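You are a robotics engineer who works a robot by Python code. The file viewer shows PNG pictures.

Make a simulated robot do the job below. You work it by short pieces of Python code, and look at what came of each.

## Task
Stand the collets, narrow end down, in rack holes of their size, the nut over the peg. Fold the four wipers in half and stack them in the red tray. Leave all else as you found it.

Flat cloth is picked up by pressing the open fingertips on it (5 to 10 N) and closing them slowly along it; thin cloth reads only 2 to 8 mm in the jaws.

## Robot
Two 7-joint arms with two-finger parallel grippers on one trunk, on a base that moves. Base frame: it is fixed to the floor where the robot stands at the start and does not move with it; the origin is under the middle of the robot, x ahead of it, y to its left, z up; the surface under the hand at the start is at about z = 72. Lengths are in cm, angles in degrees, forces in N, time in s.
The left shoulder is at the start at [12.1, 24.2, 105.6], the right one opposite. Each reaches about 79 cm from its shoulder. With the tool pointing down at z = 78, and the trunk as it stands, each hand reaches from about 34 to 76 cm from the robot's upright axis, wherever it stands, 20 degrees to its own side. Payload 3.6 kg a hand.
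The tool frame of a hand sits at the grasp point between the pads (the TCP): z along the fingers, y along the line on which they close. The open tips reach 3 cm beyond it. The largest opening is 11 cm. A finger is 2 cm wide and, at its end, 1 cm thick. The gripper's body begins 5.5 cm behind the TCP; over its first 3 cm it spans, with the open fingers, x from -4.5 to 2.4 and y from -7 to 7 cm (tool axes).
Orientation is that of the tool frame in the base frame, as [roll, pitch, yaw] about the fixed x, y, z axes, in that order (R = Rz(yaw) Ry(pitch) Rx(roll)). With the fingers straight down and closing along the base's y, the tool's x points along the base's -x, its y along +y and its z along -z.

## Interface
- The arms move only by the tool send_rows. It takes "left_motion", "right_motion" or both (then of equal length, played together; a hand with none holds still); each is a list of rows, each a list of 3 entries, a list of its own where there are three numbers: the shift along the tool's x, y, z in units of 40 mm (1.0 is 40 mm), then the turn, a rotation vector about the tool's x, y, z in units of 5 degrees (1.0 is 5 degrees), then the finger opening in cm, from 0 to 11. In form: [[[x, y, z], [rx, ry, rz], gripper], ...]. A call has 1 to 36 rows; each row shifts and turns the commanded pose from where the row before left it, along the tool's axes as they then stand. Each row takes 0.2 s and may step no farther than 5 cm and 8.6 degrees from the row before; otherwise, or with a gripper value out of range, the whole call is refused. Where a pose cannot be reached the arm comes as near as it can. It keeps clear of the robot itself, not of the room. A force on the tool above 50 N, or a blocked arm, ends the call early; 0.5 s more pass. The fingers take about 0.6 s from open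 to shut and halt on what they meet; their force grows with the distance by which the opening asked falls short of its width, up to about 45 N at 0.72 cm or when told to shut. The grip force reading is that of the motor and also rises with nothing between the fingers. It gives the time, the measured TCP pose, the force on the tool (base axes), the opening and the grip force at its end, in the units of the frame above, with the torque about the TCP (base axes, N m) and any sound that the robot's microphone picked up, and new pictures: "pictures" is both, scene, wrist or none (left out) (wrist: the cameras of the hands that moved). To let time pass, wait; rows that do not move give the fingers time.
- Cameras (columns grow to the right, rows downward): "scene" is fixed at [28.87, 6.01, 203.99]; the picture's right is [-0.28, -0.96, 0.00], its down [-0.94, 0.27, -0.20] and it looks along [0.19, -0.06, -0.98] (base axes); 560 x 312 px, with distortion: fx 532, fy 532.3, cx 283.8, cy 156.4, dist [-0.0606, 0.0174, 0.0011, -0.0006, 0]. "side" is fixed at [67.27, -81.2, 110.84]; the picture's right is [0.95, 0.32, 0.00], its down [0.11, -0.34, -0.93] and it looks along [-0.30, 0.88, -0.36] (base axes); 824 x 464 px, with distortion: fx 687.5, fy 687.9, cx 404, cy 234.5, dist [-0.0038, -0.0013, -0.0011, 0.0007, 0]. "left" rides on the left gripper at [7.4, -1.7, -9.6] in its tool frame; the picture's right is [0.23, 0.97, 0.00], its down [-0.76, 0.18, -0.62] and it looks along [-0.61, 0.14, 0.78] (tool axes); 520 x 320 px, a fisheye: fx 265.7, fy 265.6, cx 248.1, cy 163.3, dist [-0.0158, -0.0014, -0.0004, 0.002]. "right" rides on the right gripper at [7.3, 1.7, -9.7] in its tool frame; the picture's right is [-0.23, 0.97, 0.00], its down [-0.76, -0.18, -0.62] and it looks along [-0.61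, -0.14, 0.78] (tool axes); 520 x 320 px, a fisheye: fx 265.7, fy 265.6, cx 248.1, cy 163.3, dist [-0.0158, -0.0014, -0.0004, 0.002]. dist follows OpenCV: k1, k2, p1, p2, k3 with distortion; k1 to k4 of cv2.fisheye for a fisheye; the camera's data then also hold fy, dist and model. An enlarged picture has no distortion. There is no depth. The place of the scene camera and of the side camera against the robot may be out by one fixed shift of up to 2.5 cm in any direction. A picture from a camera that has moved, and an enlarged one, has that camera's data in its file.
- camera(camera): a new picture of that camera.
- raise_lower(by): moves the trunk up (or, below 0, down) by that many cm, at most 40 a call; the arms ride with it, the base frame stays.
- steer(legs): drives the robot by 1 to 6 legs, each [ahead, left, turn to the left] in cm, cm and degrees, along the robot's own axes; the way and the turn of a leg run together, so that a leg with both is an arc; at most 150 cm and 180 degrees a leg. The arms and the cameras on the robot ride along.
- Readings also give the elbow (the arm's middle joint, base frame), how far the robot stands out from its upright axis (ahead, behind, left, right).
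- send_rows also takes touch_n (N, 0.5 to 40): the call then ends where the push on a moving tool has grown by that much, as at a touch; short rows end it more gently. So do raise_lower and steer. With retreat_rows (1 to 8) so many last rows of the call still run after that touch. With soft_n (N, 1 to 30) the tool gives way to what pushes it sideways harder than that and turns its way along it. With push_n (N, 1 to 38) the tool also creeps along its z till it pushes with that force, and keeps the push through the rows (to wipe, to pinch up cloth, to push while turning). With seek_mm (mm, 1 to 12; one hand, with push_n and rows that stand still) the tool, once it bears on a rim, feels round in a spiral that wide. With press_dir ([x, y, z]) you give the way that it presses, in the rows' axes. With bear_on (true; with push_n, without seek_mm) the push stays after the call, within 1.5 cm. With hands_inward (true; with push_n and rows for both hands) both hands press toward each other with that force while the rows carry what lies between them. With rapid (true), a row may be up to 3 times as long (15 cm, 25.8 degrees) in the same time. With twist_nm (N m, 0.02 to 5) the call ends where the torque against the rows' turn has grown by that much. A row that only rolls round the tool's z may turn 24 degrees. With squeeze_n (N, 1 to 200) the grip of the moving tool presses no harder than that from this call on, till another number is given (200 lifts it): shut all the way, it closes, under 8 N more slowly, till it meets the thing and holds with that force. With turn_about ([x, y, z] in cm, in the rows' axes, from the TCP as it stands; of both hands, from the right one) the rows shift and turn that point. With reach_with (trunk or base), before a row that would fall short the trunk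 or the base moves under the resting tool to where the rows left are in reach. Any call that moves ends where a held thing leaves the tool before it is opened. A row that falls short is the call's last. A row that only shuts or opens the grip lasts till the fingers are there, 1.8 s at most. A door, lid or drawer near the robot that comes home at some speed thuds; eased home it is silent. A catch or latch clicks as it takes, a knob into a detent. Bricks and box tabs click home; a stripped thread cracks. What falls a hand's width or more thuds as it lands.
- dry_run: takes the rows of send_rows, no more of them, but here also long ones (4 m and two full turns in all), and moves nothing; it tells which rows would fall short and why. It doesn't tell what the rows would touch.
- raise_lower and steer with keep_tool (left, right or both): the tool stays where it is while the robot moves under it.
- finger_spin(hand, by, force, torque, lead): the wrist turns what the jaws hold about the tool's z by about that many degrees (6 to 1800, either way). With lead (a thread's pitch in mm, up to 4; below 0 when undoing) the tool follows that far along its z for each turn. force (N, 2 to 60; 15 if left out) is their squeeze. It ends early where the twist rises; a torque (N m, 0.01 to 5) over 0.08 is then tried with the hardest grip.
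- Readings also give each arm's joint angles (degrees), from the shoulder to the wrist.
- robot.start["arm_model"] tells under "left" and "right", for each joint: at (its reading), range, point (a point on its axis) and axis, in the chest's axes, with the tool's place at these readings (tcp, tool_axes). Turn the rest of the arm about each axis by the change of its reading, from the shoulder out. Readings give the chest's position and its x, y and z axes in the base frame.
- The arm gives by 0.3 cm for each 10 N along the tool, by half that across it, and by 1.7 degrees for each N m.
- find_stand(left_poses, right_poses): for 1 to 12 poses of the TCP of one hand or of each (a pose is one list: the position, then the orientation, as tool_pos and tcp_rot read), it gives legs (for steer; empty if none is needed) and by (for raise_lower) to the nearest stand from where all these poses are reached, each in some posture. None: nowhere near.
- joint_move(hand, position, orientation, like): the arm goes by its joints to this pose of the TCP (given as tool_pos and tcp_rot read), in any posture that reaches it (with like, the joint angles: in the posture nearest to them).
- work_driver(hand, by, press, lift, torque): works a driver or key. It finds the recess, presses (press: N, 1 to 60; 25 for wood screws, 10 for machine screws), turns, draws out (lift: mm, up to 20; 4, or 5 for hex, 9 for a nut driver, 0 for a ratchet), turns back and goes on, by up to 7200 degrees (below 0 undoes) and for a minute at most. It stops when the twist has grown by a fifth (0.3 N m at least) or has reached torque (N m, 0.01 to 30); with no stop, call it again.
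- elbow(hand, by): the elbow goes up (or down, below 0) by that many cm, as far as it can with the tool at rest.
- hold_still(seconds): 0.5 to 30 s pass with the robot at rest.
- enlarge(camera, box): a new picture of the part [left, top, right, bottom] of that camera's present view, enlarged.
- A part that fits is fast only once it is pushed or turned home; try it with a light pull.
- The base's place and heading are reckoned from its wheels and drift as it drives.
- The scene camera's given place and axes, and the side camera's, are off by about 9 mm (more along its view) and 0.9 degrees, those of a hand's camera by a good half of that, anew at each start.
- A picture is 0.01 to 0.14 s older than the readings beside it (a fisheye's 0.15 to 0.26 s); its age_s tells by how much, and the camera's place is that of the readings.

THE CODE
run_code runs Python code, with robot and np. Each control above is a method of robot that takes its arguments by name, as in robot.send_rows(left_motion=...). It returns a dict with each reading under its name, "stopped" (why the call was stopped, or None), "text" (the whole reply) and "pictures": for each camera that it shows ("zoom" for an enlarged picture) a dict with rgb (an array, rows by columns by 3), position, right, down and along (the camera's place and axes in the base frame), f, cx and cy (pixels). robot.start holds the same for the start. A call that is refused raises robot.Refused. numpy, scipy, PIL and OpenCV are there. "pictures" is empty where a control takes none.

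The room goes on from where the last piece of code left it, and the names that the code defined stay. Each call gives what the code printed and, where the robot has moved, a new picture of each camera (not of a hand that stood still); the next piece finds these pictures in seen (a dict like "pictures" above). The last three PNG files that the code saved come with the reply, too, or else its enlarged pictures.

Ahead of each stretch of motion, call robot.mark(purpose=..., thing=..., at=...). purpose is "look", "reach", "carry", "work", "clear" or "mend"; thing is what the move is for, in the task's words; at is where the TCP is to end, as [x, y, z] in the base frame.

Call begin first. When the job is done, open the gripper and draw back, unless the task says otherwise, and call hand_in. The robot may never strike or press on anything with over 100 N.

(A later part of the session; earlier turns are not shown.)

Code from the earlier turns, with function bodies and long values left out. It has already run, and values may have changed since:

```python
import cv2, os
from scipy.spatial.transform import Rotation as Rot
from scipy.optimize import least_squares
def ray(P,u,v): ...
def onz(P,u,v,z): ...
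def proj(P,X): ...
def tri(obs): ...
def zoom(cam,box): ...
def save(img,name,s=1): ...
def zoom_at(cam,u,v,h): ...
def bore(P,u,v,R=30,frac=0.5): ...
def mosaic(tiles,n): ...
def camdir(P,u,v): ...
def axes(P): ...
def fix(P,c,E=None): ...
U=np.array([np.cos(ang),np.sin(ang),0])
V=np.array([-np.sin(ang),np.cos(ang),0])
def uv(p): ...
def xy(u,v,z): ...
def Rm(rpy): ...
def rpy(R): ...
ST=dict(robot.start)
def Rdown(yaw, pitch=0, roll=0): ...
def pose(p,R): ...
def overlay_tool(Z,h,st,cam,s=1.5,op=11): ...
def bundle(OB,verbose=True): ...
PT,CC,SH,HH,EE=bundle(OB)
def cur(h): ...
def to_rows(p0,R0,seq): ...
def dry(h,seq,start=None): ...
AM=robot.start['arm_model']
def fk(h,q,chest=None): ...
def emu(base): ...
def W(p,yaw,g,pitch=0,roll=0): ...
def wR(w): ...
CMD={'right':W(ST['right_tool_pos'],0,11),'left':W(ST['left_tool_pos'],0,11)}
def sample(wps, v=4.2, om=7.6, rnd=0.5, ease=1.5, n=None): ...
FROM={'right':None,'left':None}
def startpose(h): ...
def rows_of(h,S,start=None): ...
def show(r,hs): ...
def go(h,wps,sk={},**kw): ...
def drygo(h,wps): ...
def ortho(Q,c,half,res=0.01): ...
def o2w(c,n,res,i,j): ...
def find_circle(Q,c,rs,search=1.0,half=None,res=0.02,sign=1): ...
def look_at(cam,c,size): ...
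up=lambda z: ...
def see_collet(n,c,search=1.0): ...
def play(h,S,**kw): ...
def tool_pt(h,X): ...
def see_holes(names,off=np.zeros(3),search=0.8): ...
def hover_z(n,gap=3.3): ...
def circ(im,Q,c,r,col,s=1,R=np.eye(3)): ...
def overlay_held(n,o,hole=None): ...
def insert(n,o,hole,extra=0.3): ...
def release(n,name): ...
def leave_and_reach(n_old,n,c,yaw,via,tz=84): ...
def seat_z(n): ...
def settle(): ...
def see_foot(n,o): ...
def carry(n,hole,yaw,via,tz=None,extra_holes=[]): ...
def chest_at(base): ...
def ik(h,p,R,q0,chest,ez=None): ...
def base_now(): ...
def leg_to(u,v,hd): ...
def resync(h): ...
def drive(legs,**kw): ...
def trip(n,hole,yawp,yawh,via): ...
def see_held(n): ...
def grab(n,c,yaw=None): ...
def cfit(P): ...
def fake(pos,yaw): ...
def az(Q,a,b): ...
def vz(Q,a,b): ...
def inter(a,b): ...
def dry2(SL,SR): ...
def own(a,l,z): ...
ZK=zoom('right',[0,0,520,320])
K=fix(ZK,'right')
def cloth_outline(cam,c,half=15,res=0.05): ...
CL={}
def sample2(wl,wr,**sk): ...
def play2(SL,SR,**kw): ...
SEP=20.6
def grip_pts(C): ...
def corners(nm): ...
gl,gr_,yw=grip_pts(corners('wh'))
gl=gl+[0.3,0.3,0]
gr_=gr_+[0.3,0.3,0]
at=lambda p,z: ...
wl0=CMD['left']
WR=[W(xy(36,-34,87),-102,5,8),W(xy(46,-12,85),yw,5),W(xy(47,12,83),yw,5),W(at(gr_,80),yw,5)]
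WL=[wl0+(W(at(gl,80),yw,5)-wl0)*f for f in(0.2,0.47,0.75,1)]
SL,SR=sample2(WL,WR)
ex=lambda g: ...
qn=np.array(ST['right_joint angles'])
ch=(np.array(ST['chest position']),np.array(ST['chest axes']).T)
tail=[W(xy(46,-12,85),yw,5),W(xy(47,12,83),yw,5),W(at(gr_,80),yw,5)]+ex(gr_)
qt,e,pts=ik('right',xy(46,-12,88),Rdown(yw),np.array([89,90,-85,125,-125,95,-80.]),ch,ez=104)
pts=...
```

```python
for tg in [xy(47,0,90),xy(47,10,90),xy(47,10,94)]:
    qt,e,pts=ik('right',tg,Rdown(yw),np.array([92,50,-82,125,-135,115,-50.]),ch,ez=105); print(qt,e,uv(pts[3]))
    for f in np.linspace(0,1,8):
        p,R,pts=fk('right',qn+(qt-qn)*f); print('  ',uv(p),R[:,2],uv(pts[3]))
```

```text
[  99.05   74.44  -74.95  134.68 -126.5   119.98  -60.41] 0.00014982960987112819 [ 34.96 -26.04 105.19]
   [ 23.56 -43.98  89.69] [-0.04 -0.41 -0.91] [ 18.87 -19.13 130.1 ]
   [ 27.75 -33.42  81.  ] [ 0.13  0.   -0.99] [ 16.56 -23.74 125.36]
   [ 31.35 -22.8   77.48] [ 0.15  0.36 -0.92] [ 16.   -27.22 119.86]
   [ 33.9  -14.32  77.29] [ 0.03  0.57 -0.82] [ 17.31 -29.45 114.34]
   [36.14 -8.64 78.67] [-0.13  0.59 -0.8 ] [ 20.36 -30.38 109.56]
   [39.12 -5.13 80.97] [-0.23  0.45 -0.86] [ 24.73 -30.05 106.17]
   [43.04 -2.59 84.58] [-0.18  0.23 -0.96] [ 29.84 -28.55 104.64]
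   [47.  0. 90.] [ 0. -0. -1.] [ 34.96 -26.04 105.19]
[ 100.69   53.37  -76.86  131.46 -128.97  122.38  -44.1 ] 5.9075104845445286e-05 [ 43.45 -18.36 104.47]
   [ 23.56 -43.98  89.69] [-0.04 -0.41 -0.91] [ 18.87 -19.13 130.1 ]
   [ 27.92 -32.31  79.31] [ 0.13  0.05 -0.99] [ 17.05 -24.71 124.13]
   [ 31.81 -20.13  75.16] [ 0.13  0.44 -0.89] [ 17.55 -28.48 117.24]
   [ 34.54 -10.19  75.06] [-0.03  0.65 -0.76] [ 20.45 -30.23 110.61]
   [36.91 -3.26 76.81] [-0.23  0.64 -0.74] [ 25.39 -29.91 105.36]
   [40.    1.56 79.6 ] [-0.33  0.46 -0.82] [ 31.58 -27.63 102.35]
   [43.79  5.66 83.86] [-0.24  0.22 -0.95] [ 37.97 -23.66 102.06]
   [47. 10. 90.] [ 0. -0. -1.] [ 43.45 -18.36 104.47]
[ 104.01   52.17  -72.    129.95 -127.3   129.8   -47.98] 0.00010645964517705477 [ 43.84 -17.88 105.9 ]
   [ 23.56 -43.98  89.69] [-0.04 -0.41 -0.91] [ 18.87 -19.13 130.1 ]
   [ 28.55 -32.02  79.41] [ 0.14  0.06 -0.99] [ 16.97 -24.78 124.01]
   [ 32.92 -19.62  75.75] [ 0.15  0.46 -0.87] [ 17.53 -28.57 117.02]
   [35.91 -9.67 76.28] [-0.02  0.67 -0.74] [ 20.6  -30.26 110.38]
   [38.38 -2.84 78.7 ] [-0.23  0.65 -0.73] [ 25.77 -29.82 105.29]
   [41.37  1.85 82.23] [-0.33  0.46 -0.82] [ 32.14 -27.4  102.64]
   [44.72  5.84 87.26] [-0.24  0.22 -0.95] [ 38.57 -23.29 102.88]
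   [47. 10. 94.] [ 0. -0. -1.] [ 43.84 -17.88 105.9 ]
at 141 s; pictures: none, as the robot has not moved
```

```python
for tg in [xy(36,-34,92),xy(40,-28,94),xy(44,-22,95),xy(46,-14,96)]:
  for ez in (110,116):
    lo,hi=np.array(AM['right']['range']).T
    def res(q):
        pp,RR,pts=fk('right',q,ch); return np.r_[(pp-tg)*3,np.degrees(Rot.from_matrix(RR@Rdown(yw).T).as_rotvec()),0.1*(pts[3][2]-ez)]
    qt=least_squares(res,np.array([90,100,-80,120,-115,100,-100.]),bounds=(lo,hi)).x
    print(uv(tg),qt.round(0),'min z',round(min(fk('right',qn+(qt-qn)*f)[0][2] for f in np.linspace(0,1,12)),1))
```

```text
[ 36. -34.  92.] [  94.  127.  -76.  110. -118.  111. -132.] min z 85.3
[ 36. -34.  92.] [  75.  131.  -71.  110. -101.   94. -127.] min z 86.2
[ 40. -28.  94.] [  93.  120.  -69.  117. -119.  117. -121.] min z 84.3
[ 40. -28.  94.] [  72.  126.  -61.  117. -103.   99. -115.] min z 85.5
[ 44. -22.  95.] [  87.  111.  -60.  120. -119.  119. -109.] min z 83.2
[ 44. -22.  95.] [  64.  118.  -47.  120. -103.  101. -103.] min z 84.6
[ 46. -14.  96.] [  70.  101.  -39.  126. -118.  122.  -93.] min z 82.5
[ 46. -14.  96.] [  47.  111.  -24.  126. -103.  104.  -87.] min z 84.0
at 141 s; pictures: none, as the robot has not moved
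```

```python
tg=xy(40,-28,94)
robot.mark(purpose='reach',thing='white wiper',at=[float(a) for a in at(gr_,75.1)])
r=robot.joint_move(hand='right',position=[float(a) for a in tg],orientation=rpy(Rdown(yw)),like=[93,120,-69,117,-119,117,-121]); ST.update(r)
CMD['right']=W(tg,yw,4.5); FROM['right']=(tg.copy(),Rdown(yw)); show(r,['right']); print(uv(np.array(r['right_elbow'])))
WR=[W(xy(46,-10,88),yw,5),W(xy(47,12,83),yw,5),W(at(gr_,80),yw,5)]
WL=[wl0+(W(at(gl,80),yw,5)-wl0)*f for f in(0.36,0.72,1)]
SL,SR=sample2(WL,WR); print(len(SL))
print(dry2(list(SL)+ex(gl),list(SR)+ex(gr_)))
```

```text
right pos [30.86, -37.93, 94.04] rot [-179.9, -0.1, 74.8] F [0.3, 0.4, -0.3] grip 4.48 0.0 q [87.8, 121.3, -67.0, 116.6, -115.2, 112.7, -119.5] err [ 0.06 -0.04  0.04] [0.12 0.07 0.17]
t 143.7 stopped None chest [18.34, 19.79, 106.48] {}
[ 11.13 -29.28 111.41]
17
every row is in reach
at 144 s; pictures: scene, right, side
```

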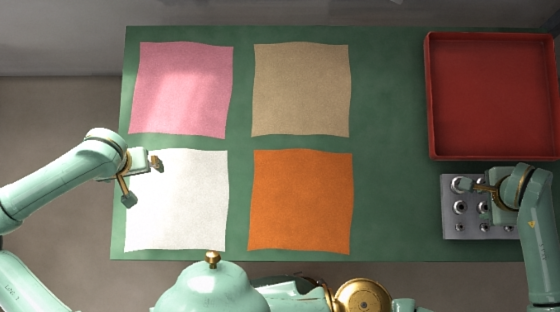

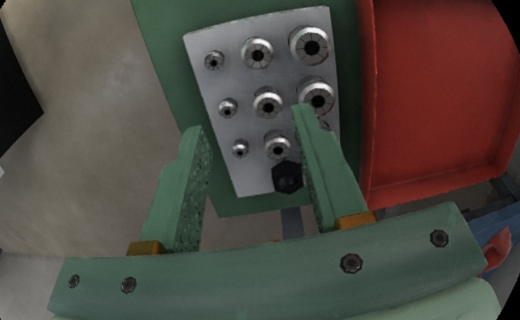

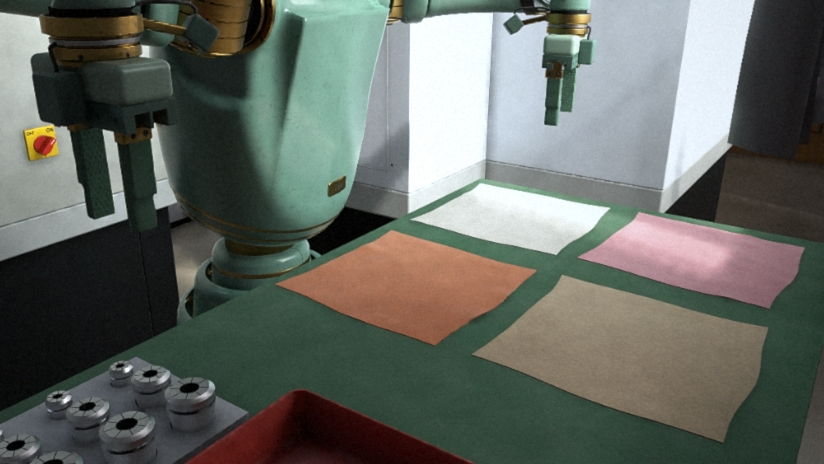

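```python
robot.mark(purpose='reach',thing='white wiper',at=[float(a) for a in at(gr_,75.1)])
r=play2(SL,SR); settle()
def hand_ortho(h,c,half=16,res=0.04):
    P=robot.camera(camera=h)['pictures'][h]; return ortho(fix(P,h),c,half,res)
def grid(im,c,half,res):
    im=im.copy(); n=len(im)
    for h,col in(('left',(255,0,0)),('right',(0,0,255))):
        d=cur(h)[0]-c; cv2.drawMarker(im,(int(round((n-1)/2-d@V/res)),int(round((n-1)/2-d@U/res))),col,cv2.MARKER_CROSS,14,1)
    return im
c=CL['wh']
save(np.hstack([grid(hand_ortho(h,c),c,16,0.04) for h in('left','right')]),'a.png')
```

```text
left pos [55.37, 38.48, 80.05] rot [-179.4, -0.2, 74.6] F [0.3, 0.0, 0.1] grip 5.07 0.0 q [72.4, 50.3, -63.3, 122.3, 116.7, -126.0, 9.6] err [-0.01  0.06  0.05] [ 0.35  0.53 -0.03]
right pos [49.92, 18.55, 79.99] rot [-179.7, 0.0, 74.6] F [-0.1, 0.3, -0.1] grip 5.07 0.2 q [89.5, 11.1, -86.3, 108.5, -144.6, 117.3, -23.1] err [-0.   -0.01 -0.01] [ 0.08  0.29 -0.03]
t 148.3 stopped None chest [18.44, 19.82, 106.4] {"left joints allow a turn about the tool's z of": [200.0, -170.0], "right joints allow a turn about the tool's z of": [210.0, -170.0]}
elbows [24.02 73.7  94.78] [48.57  3.24 97.1 ]
at 149 s; pictures: scene, right, left, side, a.png
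```

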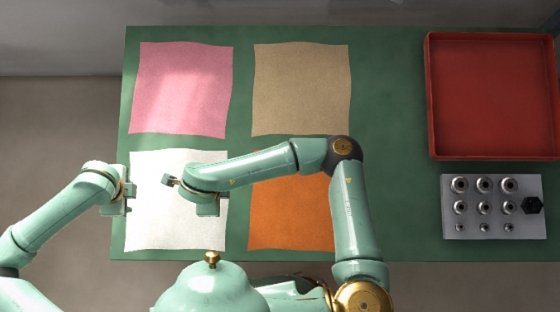

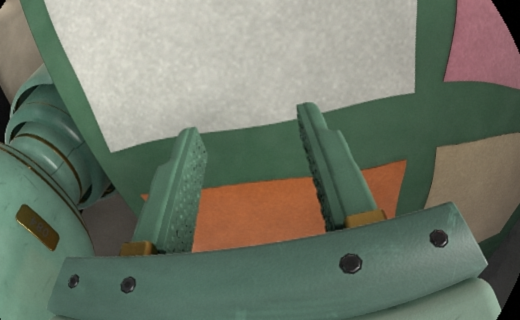

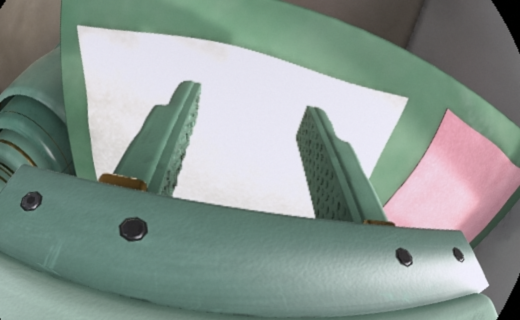

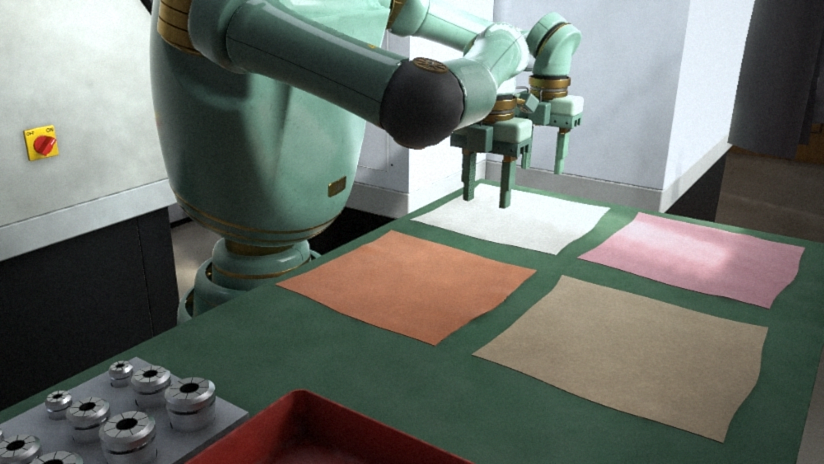

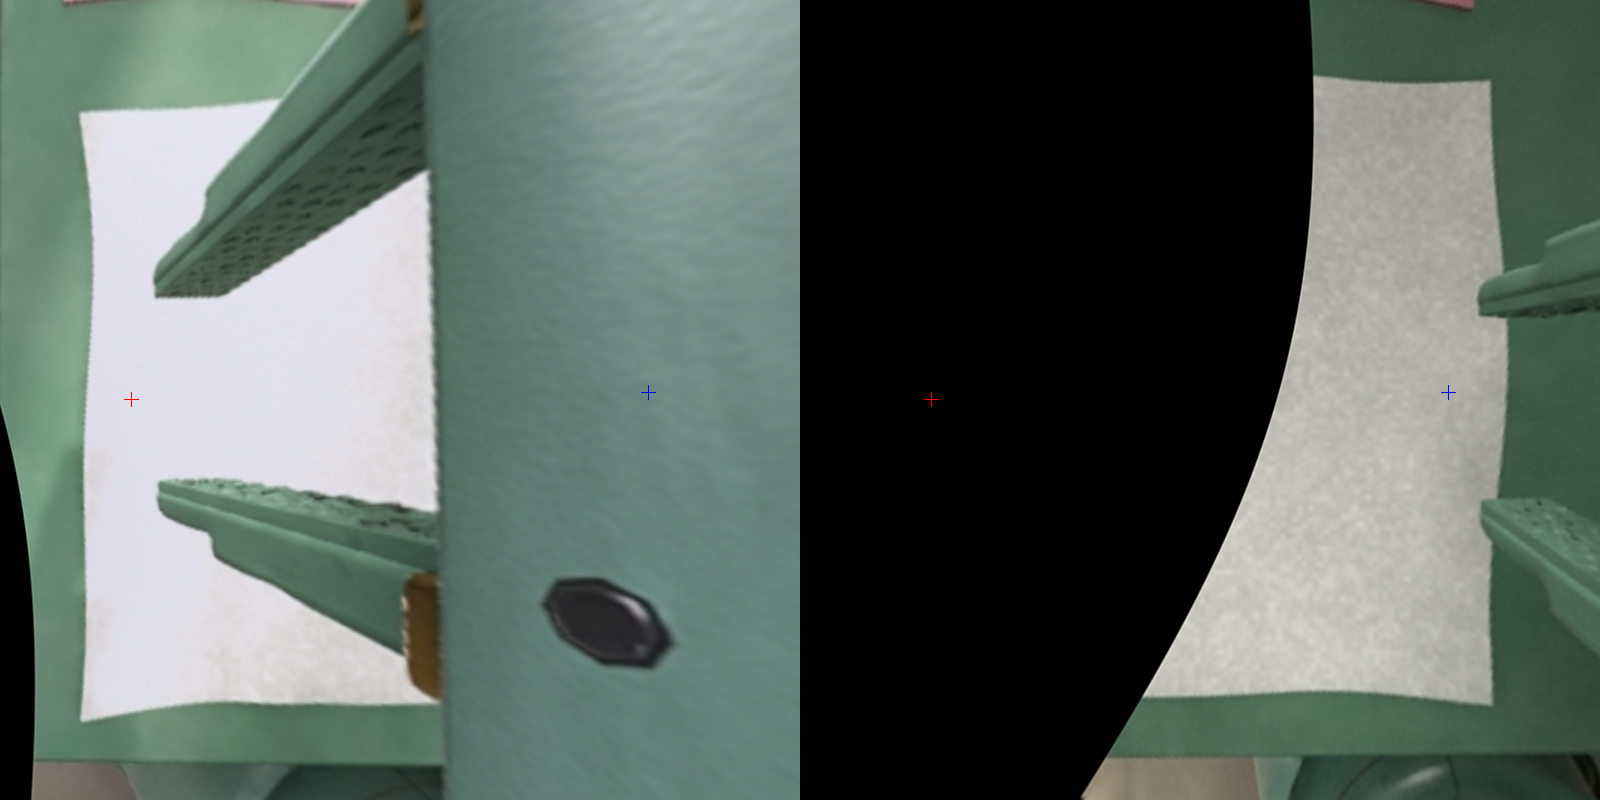

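```python
def sync_z(hs=('left','right')):
    for h in hs:
        CMD[h][2]=ST[h+'_tool_pos'][2]; FROM[h]=(CMD[h][:3].copy(),wR(CMD[h]))
def pinch(pl,pr,op=5.0,name='wiper'):
    a,b=CMD['left'],CMD['right']
    SL,SR=sample2([W(pl+up(2),a[3],op),W(pl,a[3],op)],[W(pr+up(2),b[3],op),W(pr,b[3],op)],v=2.0,ease=1.5)
    play2(SL,SR)
    robot.mark(purpose='work',thing=name,at=[float(x) for x in pr-up(0.5)])
    gs=[op]*3+list(np.arange(op-0.5,1.2,-0.5))+[0,0]
    SL=np.array([W(pl,a[3],g) for g in gs]); SR=np.array([W(pr,b[3],g) for g in gs])
    return play2(SL,SR,push_n=7)
pl=at(CMD['left'][:3]-0.58*U-0.05*V,75.25); pr=at(CMD['right'][:3]+0.25*V,75.6)
r=pinch(pl,pr,name='white wiper'); print(r['text'])
save(zoom('side',[400,150,630,270]),'a.png',1.5)
```

```text
left pos [54.67, 38.64, 75.23] rot [-179.7, -0.2, 74.6] F [0.2, -0.2, 0.2] grip 5.07 0.0 q [63.7, 49.8, -62.4, 121.1, 105.5, -120.6, 4.0] err [-0.14  0.11 -0.02] [ 0.27  0.24 -0.03]
right pos [50.07, 18.82, 75.54] rot [-179.7, 0.1, 74.6] F [0.3, -0.1, 0.1] grip 5.07 0.0 q [87.0, 10.7, -91.5, 105.3, -144.6, 109.7, -20.4] err [ 0.08  0.02 -0.06] [-0.02  0.32 -0.03]
t 150.0 stopped None chest [18.45, 19.83, 106.39] {"left joints allow a turn about the tool's z of": [190.0, -170.0], "right joints allow a turn about the tool's z of": [200.0, -170.0]}
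elbows [22.38 73.24 91.91] [48.14  3.33 95.49]
left pos [54.72, 38.65, 74.9] rot [180.0, -0.3, 74.7] F [-1.6, 0.6, 8.7] grip 0.0 34.6 q [63.1, 49.7, -62.3, 120.7, 104.3, -120.0, 3.5] err [-0.09  0.12 -0.35] [ 0.29 -0.08  0.07]
right pos [50.03, 18.81, 75.23] rot [179.8, -0.3, 74.7] F [2.5, 0.6, 7.7] grip 0.21 45.1 q [86.6, 10.9, -91.9, 105.4, -145.2, 108.9, -19.9] err [ 0.04  0.01 -0.37] [ 0.24 -0.27  0.07]
t 154.4 stopped None chest [18.34, 19.82, 106.41] {'left_mean force': [-0.64, 0.16, 6.18], 'right_mean force': [0.82, 0.8, 6.2], "left joints allow a turn about the tool's z of": [180.0, -170.0], "right joints allow a turn about the tool's z of": [200.0, -170.0]}
elbows [22.31 73.13 91.7 ] [48.06  3.19 95.31]
t: 154.4
left_tool_pos: [54.72, 38.65, 74.9]
left_tcp_rot: [180.0, -0.3, 74.7]
left_wrist_force: [-1.6, 0.6, 8.7]
left_mean force: [-0.64, 0.16, 6.18]
left_moment: [0.09, 0.1, -0.01]
left_grip_width: 0.0
left_grasp_force: 34.6
left_joint angles: [63.1, 49.7, -62.3, 120.7, 104.3, -120.0, 3.5]
left_elbow: [41.49, 64.22, 91.7]
right_tool_pos: [50.03, 18.81, 75.23]
right_tcp_rot: [179.8, -0.3, 74.7]
right_wrist_force: [2.5, 0.6, 7.7]
right_mean force: [0.82, 0.8, 6.2]
right_moment: [-0.03, -0.03, 0.0]
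right_grip_width: 0.21
right_grasp_force: 45.1
right_joint angles: [86.6, 10.9, -91.9, 105.4, -145.2, 108.9, -19.9]
right_elbow: [47.09, -10.1, 95.31]
left joints allow a turn about the tool's z of: [180.0, -170.0]
right joints allow a turn about the tool's z of: [200.0, -170.0]
trunk travel left (down, up): [-17.7, 58.6]
robot x, y, heading: [8.2, 20.79, -5.2]
stands out: [51.0, 31.0, 54.0, 32.0]
chest position: [18.34, 19.82, 106.41]
chest axes: [[0.9565, -0.0862, -0.2785], [0.0898, 0.996, 0.0], [0.2774, -0.0251, 0.9604]]
at 154 s; pictures: scene, right, left, side, a.png
```

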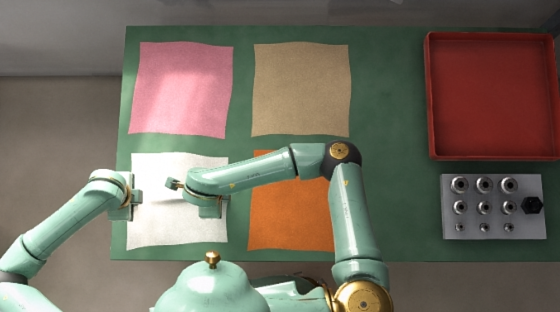

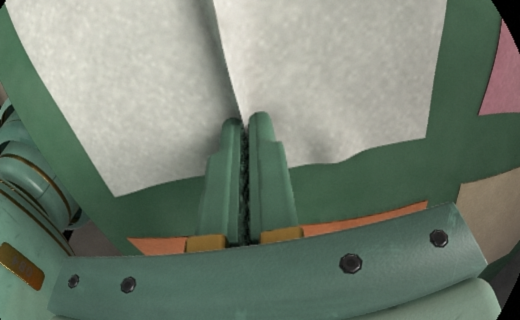

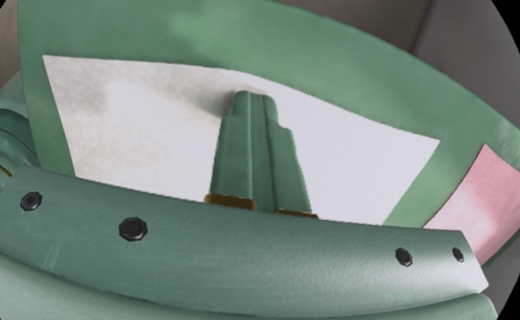

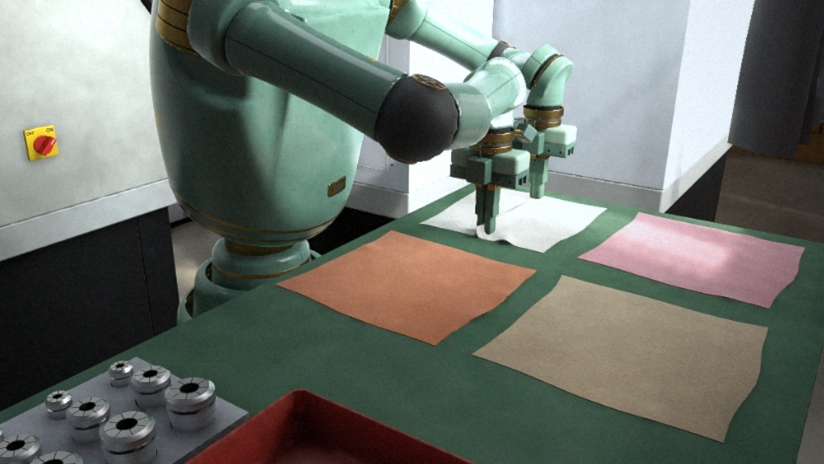

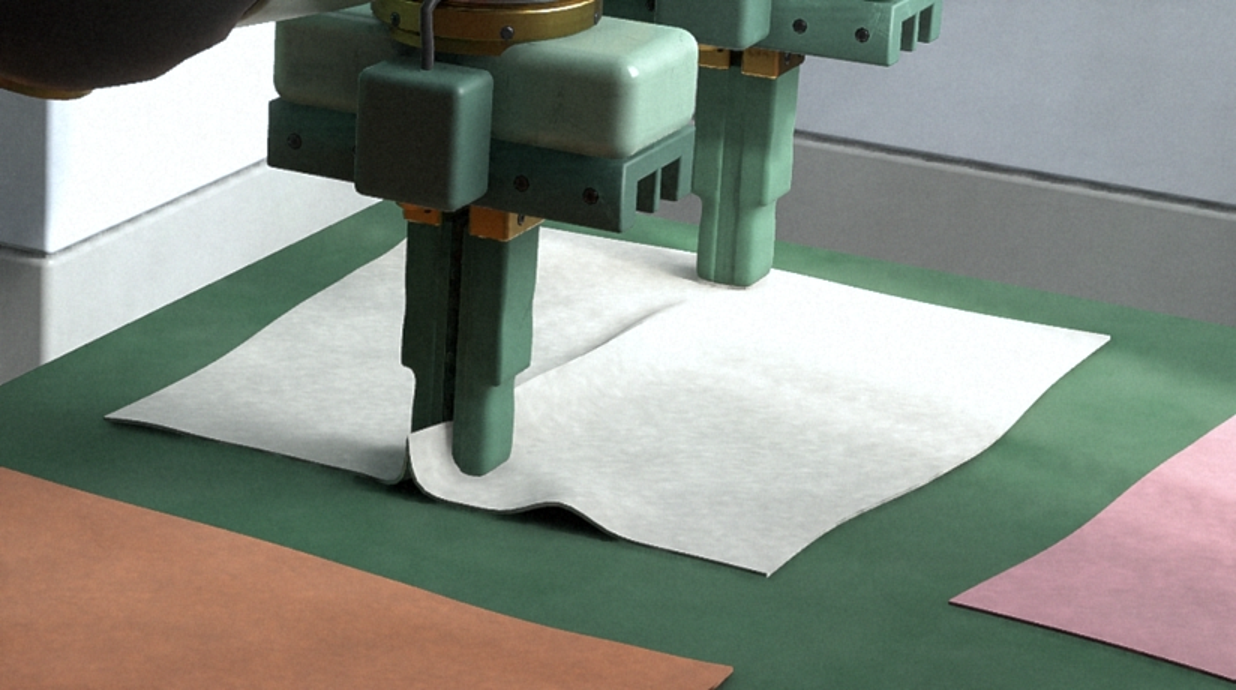

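```python
save(zoom('side',[495,170,575,220]),'a.png',1.5)
save(zoom('left',[150,40,360,170]),'b.png',1.6)
save(np.hstack([grid(hand_ortho(h,c),c,16,0.04) for h in('left','right')]),'c.png')
```

```text
at 154 s; pictures: a.png, b.png, c.png
```

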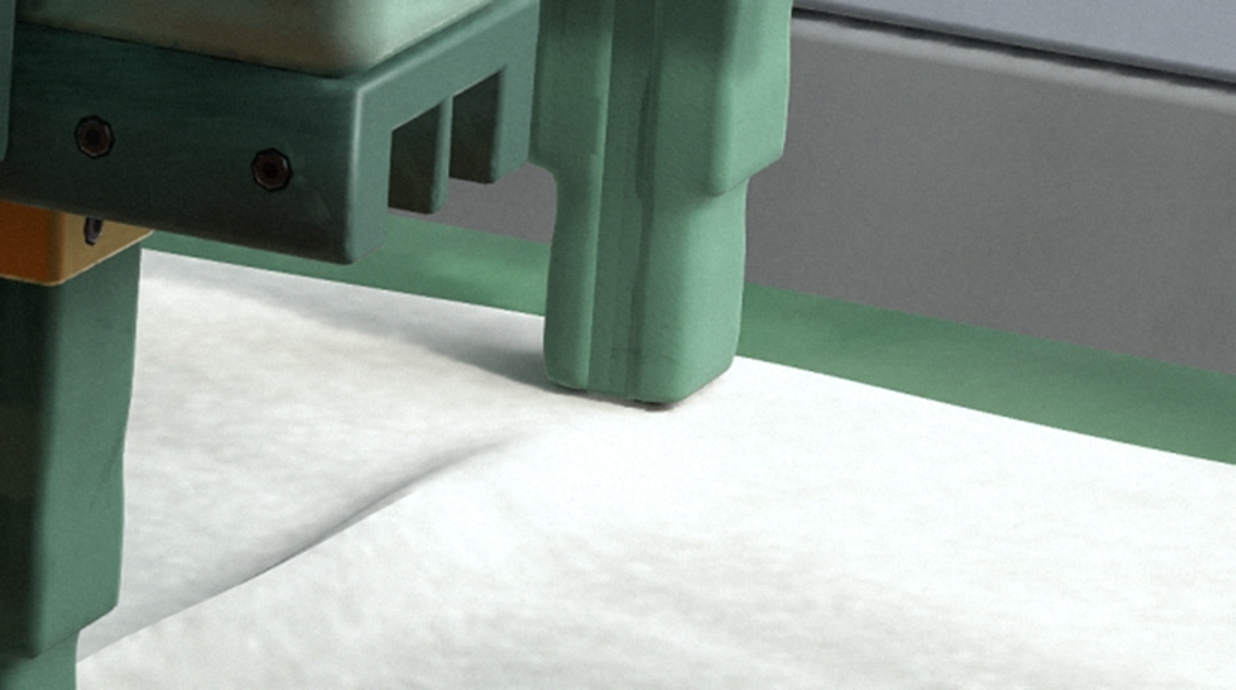

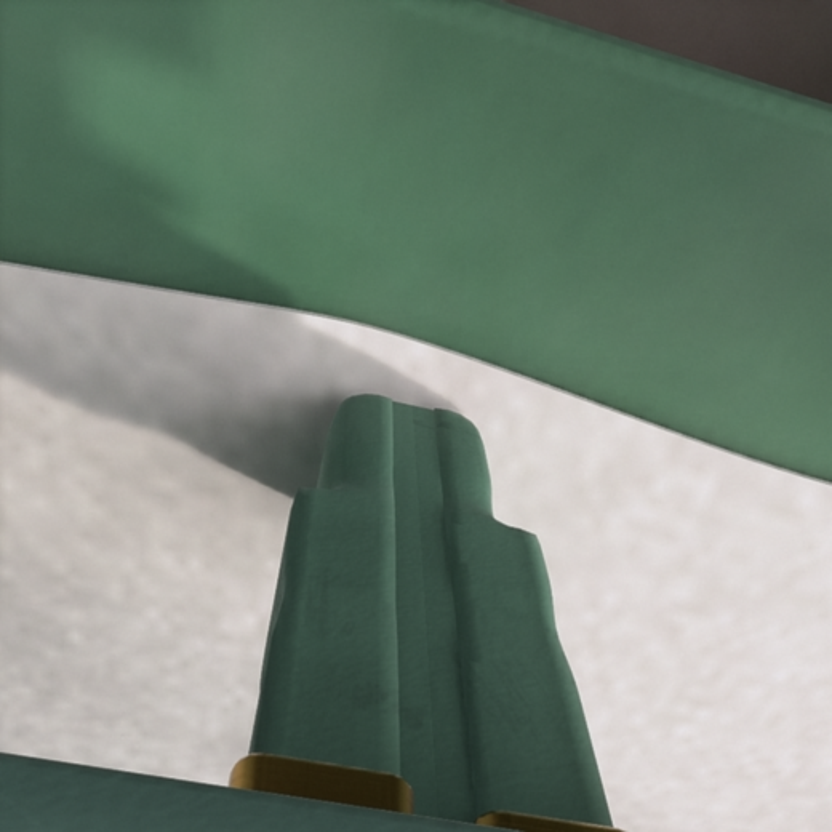

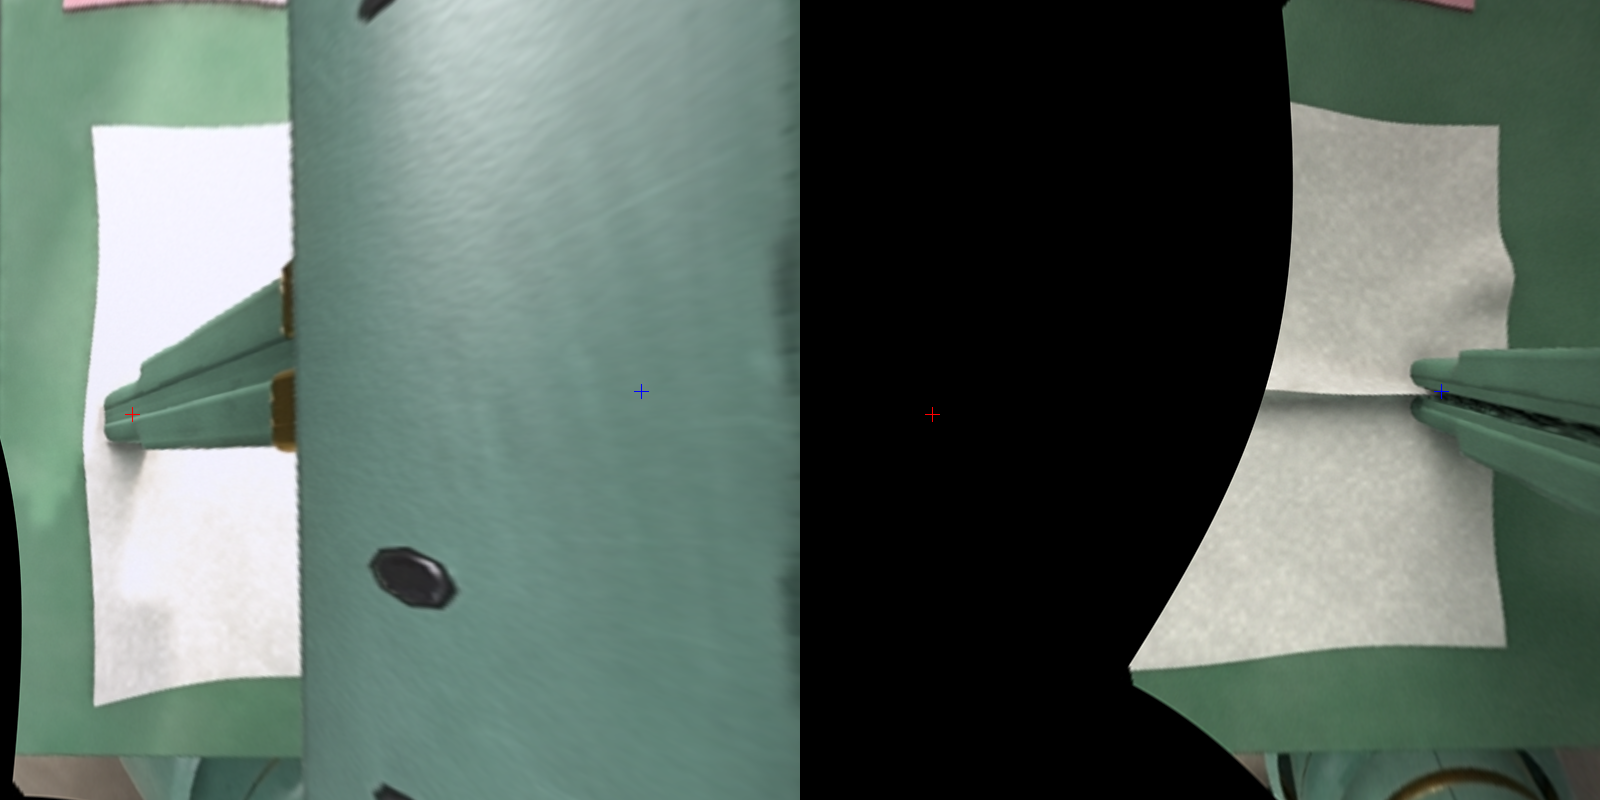

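```python
sync_z()
w=CMD['left'].copy()
robot.mark(purpose='mend',thing='white wiper',at=[float(a) for a in w[:3]])
r=play('left',np.array([W(w[:3]+up(0.9),w[3],0),W(w[:3]+up(0.9),w[3],5),W(w[:3]+up(0.35),w[3],5)]))
w=CMD['left'].copy()
r=play('left',np.array([w]*5),push_n=8); sync_z(['left']); print(r['left_moment'],r['right_wrist_force'])
save(zoom('side',[495,170,575,220]),'a.png',1.5)
```

```text
left pos [54.71, 38.62, 75.0] rot [-179.9, -0.3, 74.7] F [0.3, -0.1, 0.1] grip 5.02 0.1 q [63.5, 49.7, -62.6, 120.8, 104.7, -120.1, 3.8] err [-0.1   0.09 -0.25] [0.32 0.02 0.07]
t 155.6 stopped None chest [18.39, 19.83, 106.39] {"left joints allow a turn about the tool's z of": [190.0, -170.0]}
left pos [54.73, 38.65, 74.9] rot [-179.8, -0.3, 74.7] F [-0.8, 0.3, 8.8] grip 5.04 0.9 q [63.4, 49.6, -62.6, 120.6, 104.5, -120.0, 3.5] err [-0.08  0.12 -0.35] [0.34 0.11 0.07]
t 156.8 stopped None chest [18.34, 19.82, 106.4] {'left_mean force': [-0.39, 0.08, 7.41], 'right_mean force': [2.28, 0.55, 7.85], "left joints allow a turn about the tool's z of": [180.0, -170.0]}
[0.05, 0.13, 0.02] [2.2, 0.3, 7.9]
at 157 s; pictures: scene, left, side, a.png
```

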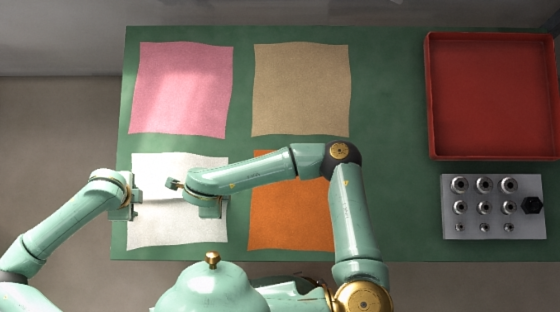

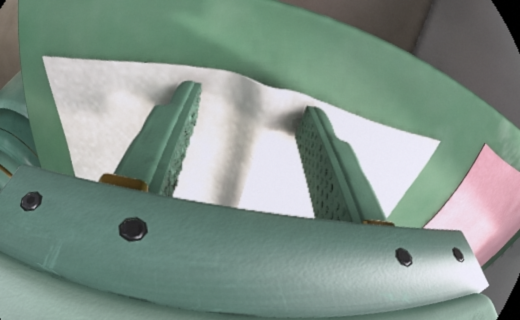

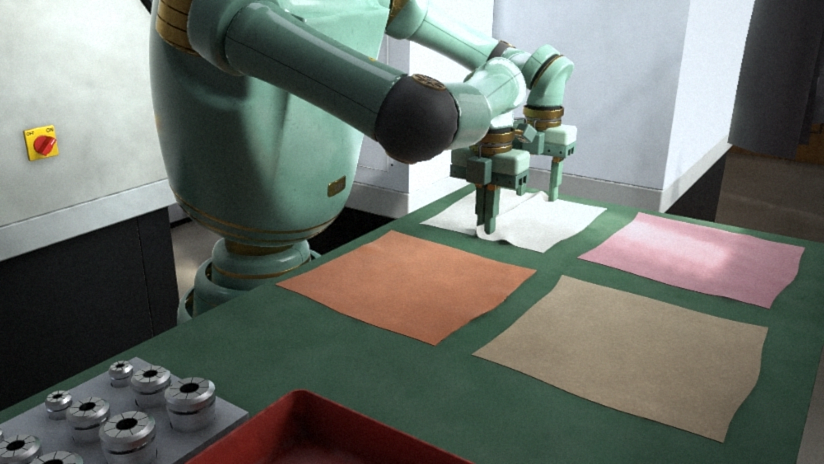

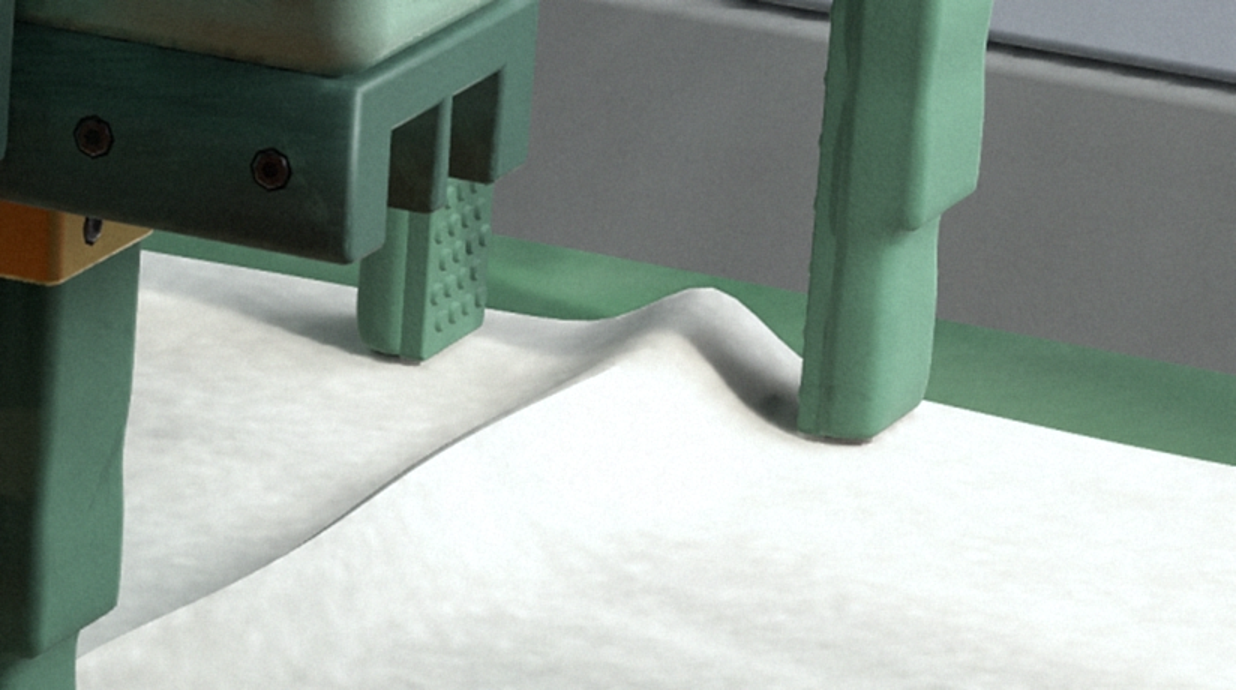

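```python
w=CMD['left'].copy()
robot.mark(purpose='work',thing='white wiper',at=[float(a) for a in w[:3]])
gs=list(np.arange(4.6,1.2,-0.4))+[0,0]
r=play('left',np.array([W(w[:3],w[3],g) for g in gs]),push_n=8); sync_z(['left'])
save(zoom('side',[400,150,630,270]),'a.png',1.5)
save(np.hstack([grid(hand_ortho(h,c),c,16,0.04) for h in('left','right')]),'c.png')
```

```text
left pos [54.72, 38.66, 74.93] rot [-179.7, -0.3, 74.8] F [-0.4, -0.5, 1.9] grip 3.31 0.6 q [63.6, 49.7, -62.7, 120.7, 104.8, -120.0, 3.8] err [-0.09  0.13  0.03] [0.37 0.21 0.17]
t 158.8 stopped stopped in row 4 (left hand): the held thing left the tool; the commanded pose is now the measured one chest [18.4, 19.83, 106.37] {'left_mean force': [-1.12, 0.28, 8.12], 'right_mean force': [2.38, 0.59, 7.76], "left joints allow a turn about the tool's z of": [190.0, -170.0], 'stopped in row 4 (left hand)': 'the held thing left the tool; the commanded pose is now the measured one'}
at 159 s; pictures: scene, left, side, a.png, c.png
```

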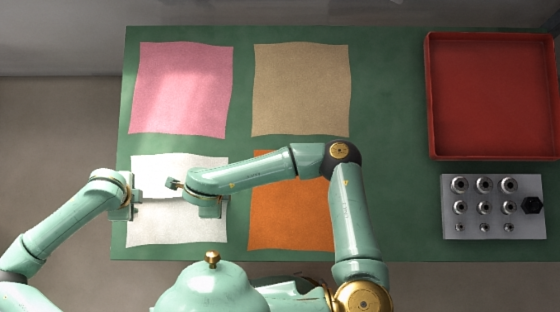

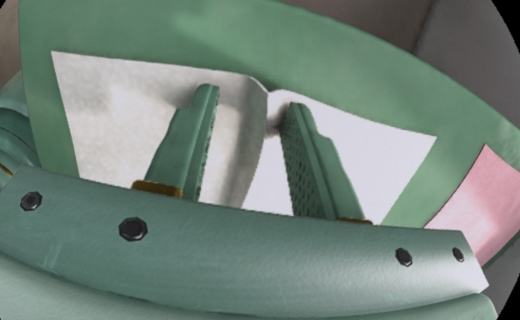

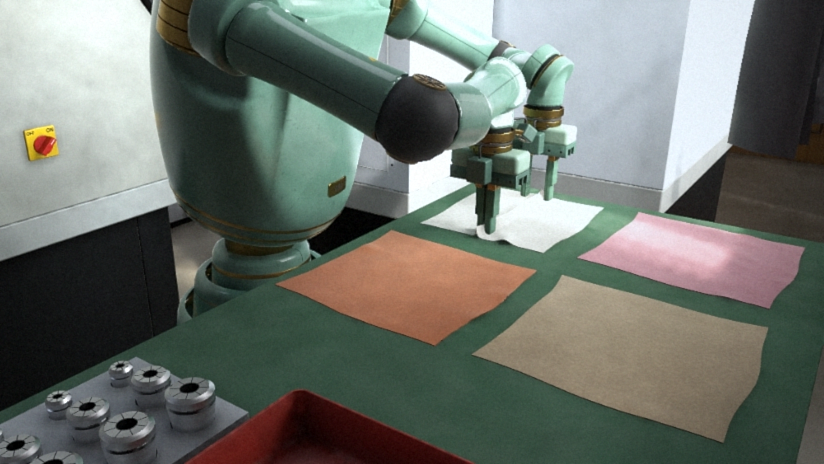

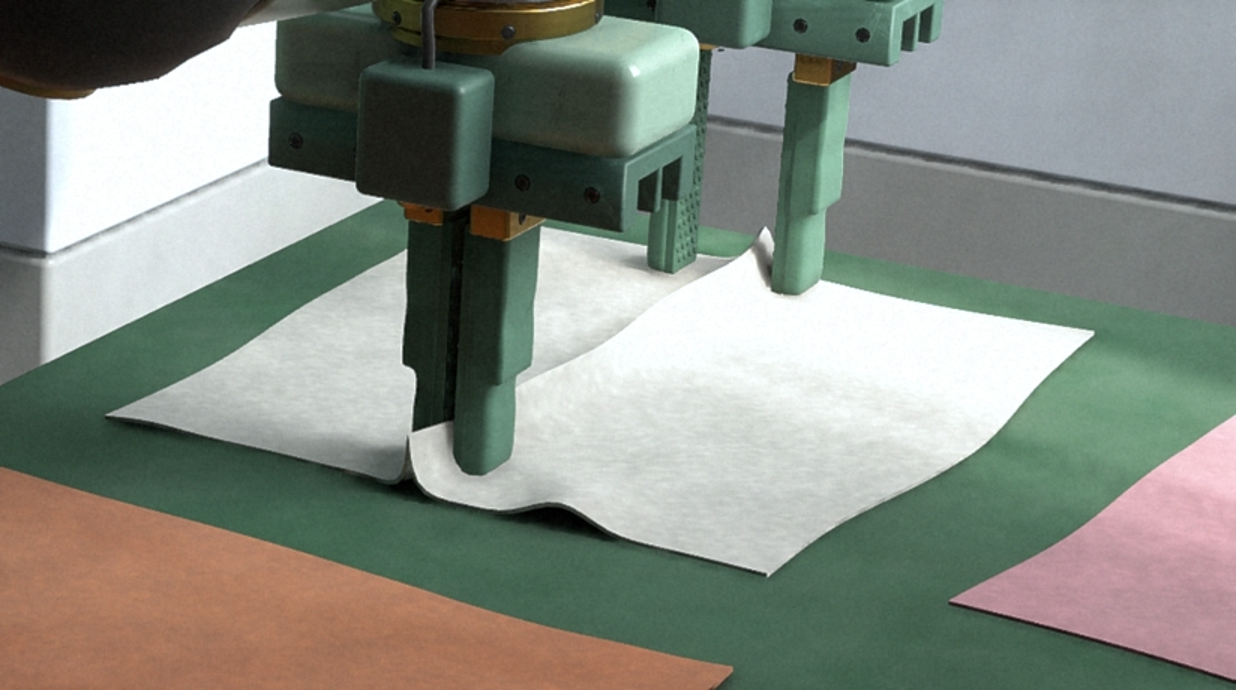

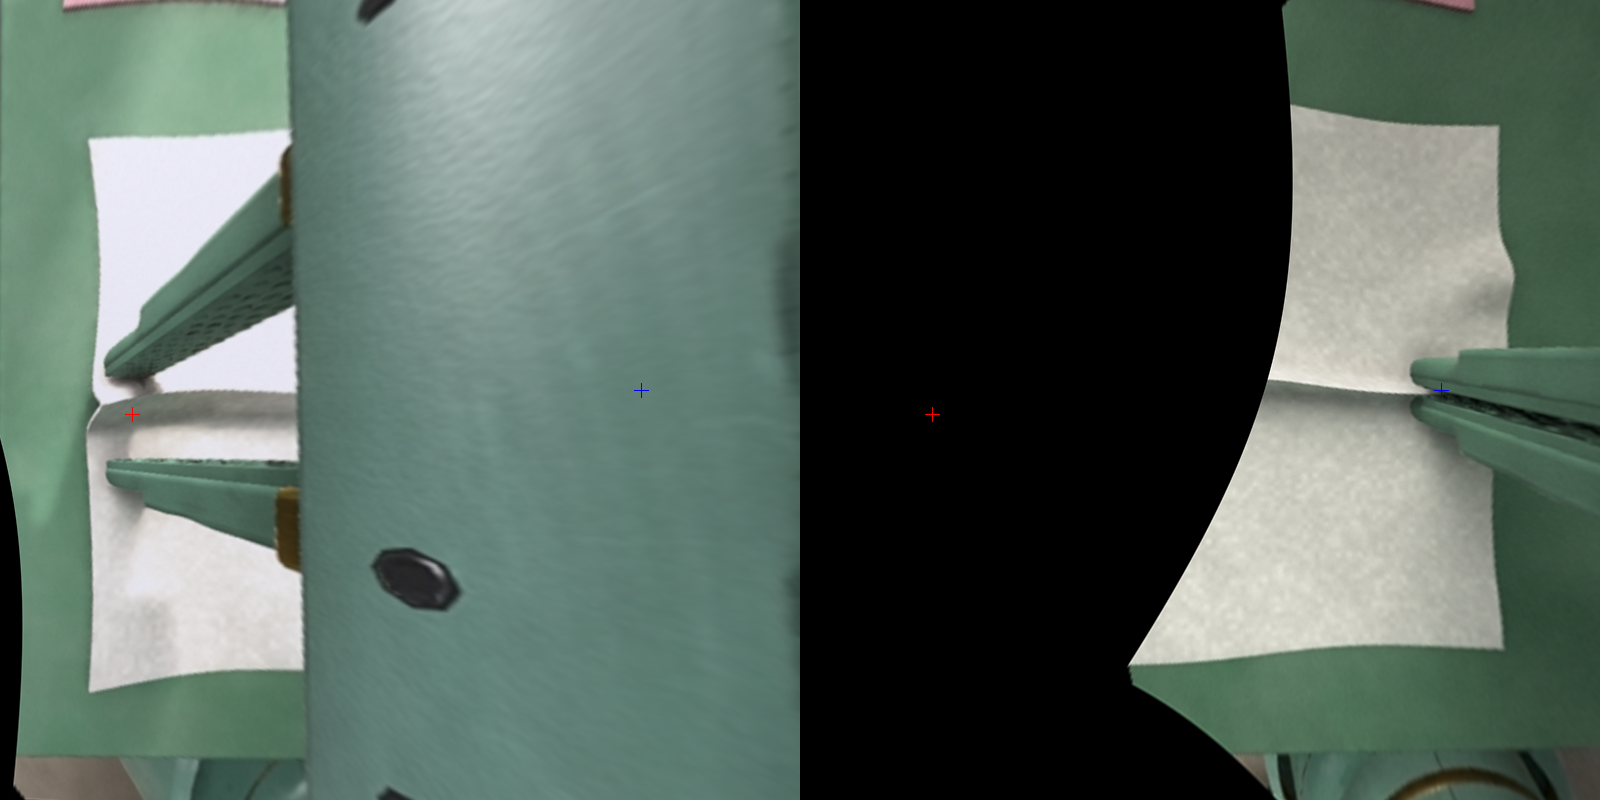

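```python
FROM['left']=cur('left'); w=CMD['left'].copy(); w[:3]=cur('left')[0]
gs=[3.3,3.3,2.6,1.9,1.2,0,0]
r=play('left',np.array([W(w[:3],w[3],g) for g in gs]),push_n=7); sync_z(['left'])
save(zoom('side',[400,150,630,270]),'a.png',1.5)
save(np.hstack([grid(hand_ortho(h,c),c,16,0.04) for h in('left','right')]),'c.png')
```

```text
left pos [54.82, 38.64, 74.9] rot [-180.0, 0.0, 74.7] F [0.8, -0.5, 6.4] grip 0.27 10.4 q [63.4, 49.8, -62.5, 120.6, 104.3, -119.5, 3.1] err [ 0.1  -0.02 -0.03] [0.   0.   0.07]
t 165.3 stopped None chest [18.38, 19.82, 106.38] {'left_mean force': [0.43, -0.35, 6.91], 'right_mean force': [0.38, 0.46, 1.41], "left joints allow a turn about the tool's z of": [180.0, -170.0]}
at 165 s; pictures: scene, left, side, a.png, c.png
```

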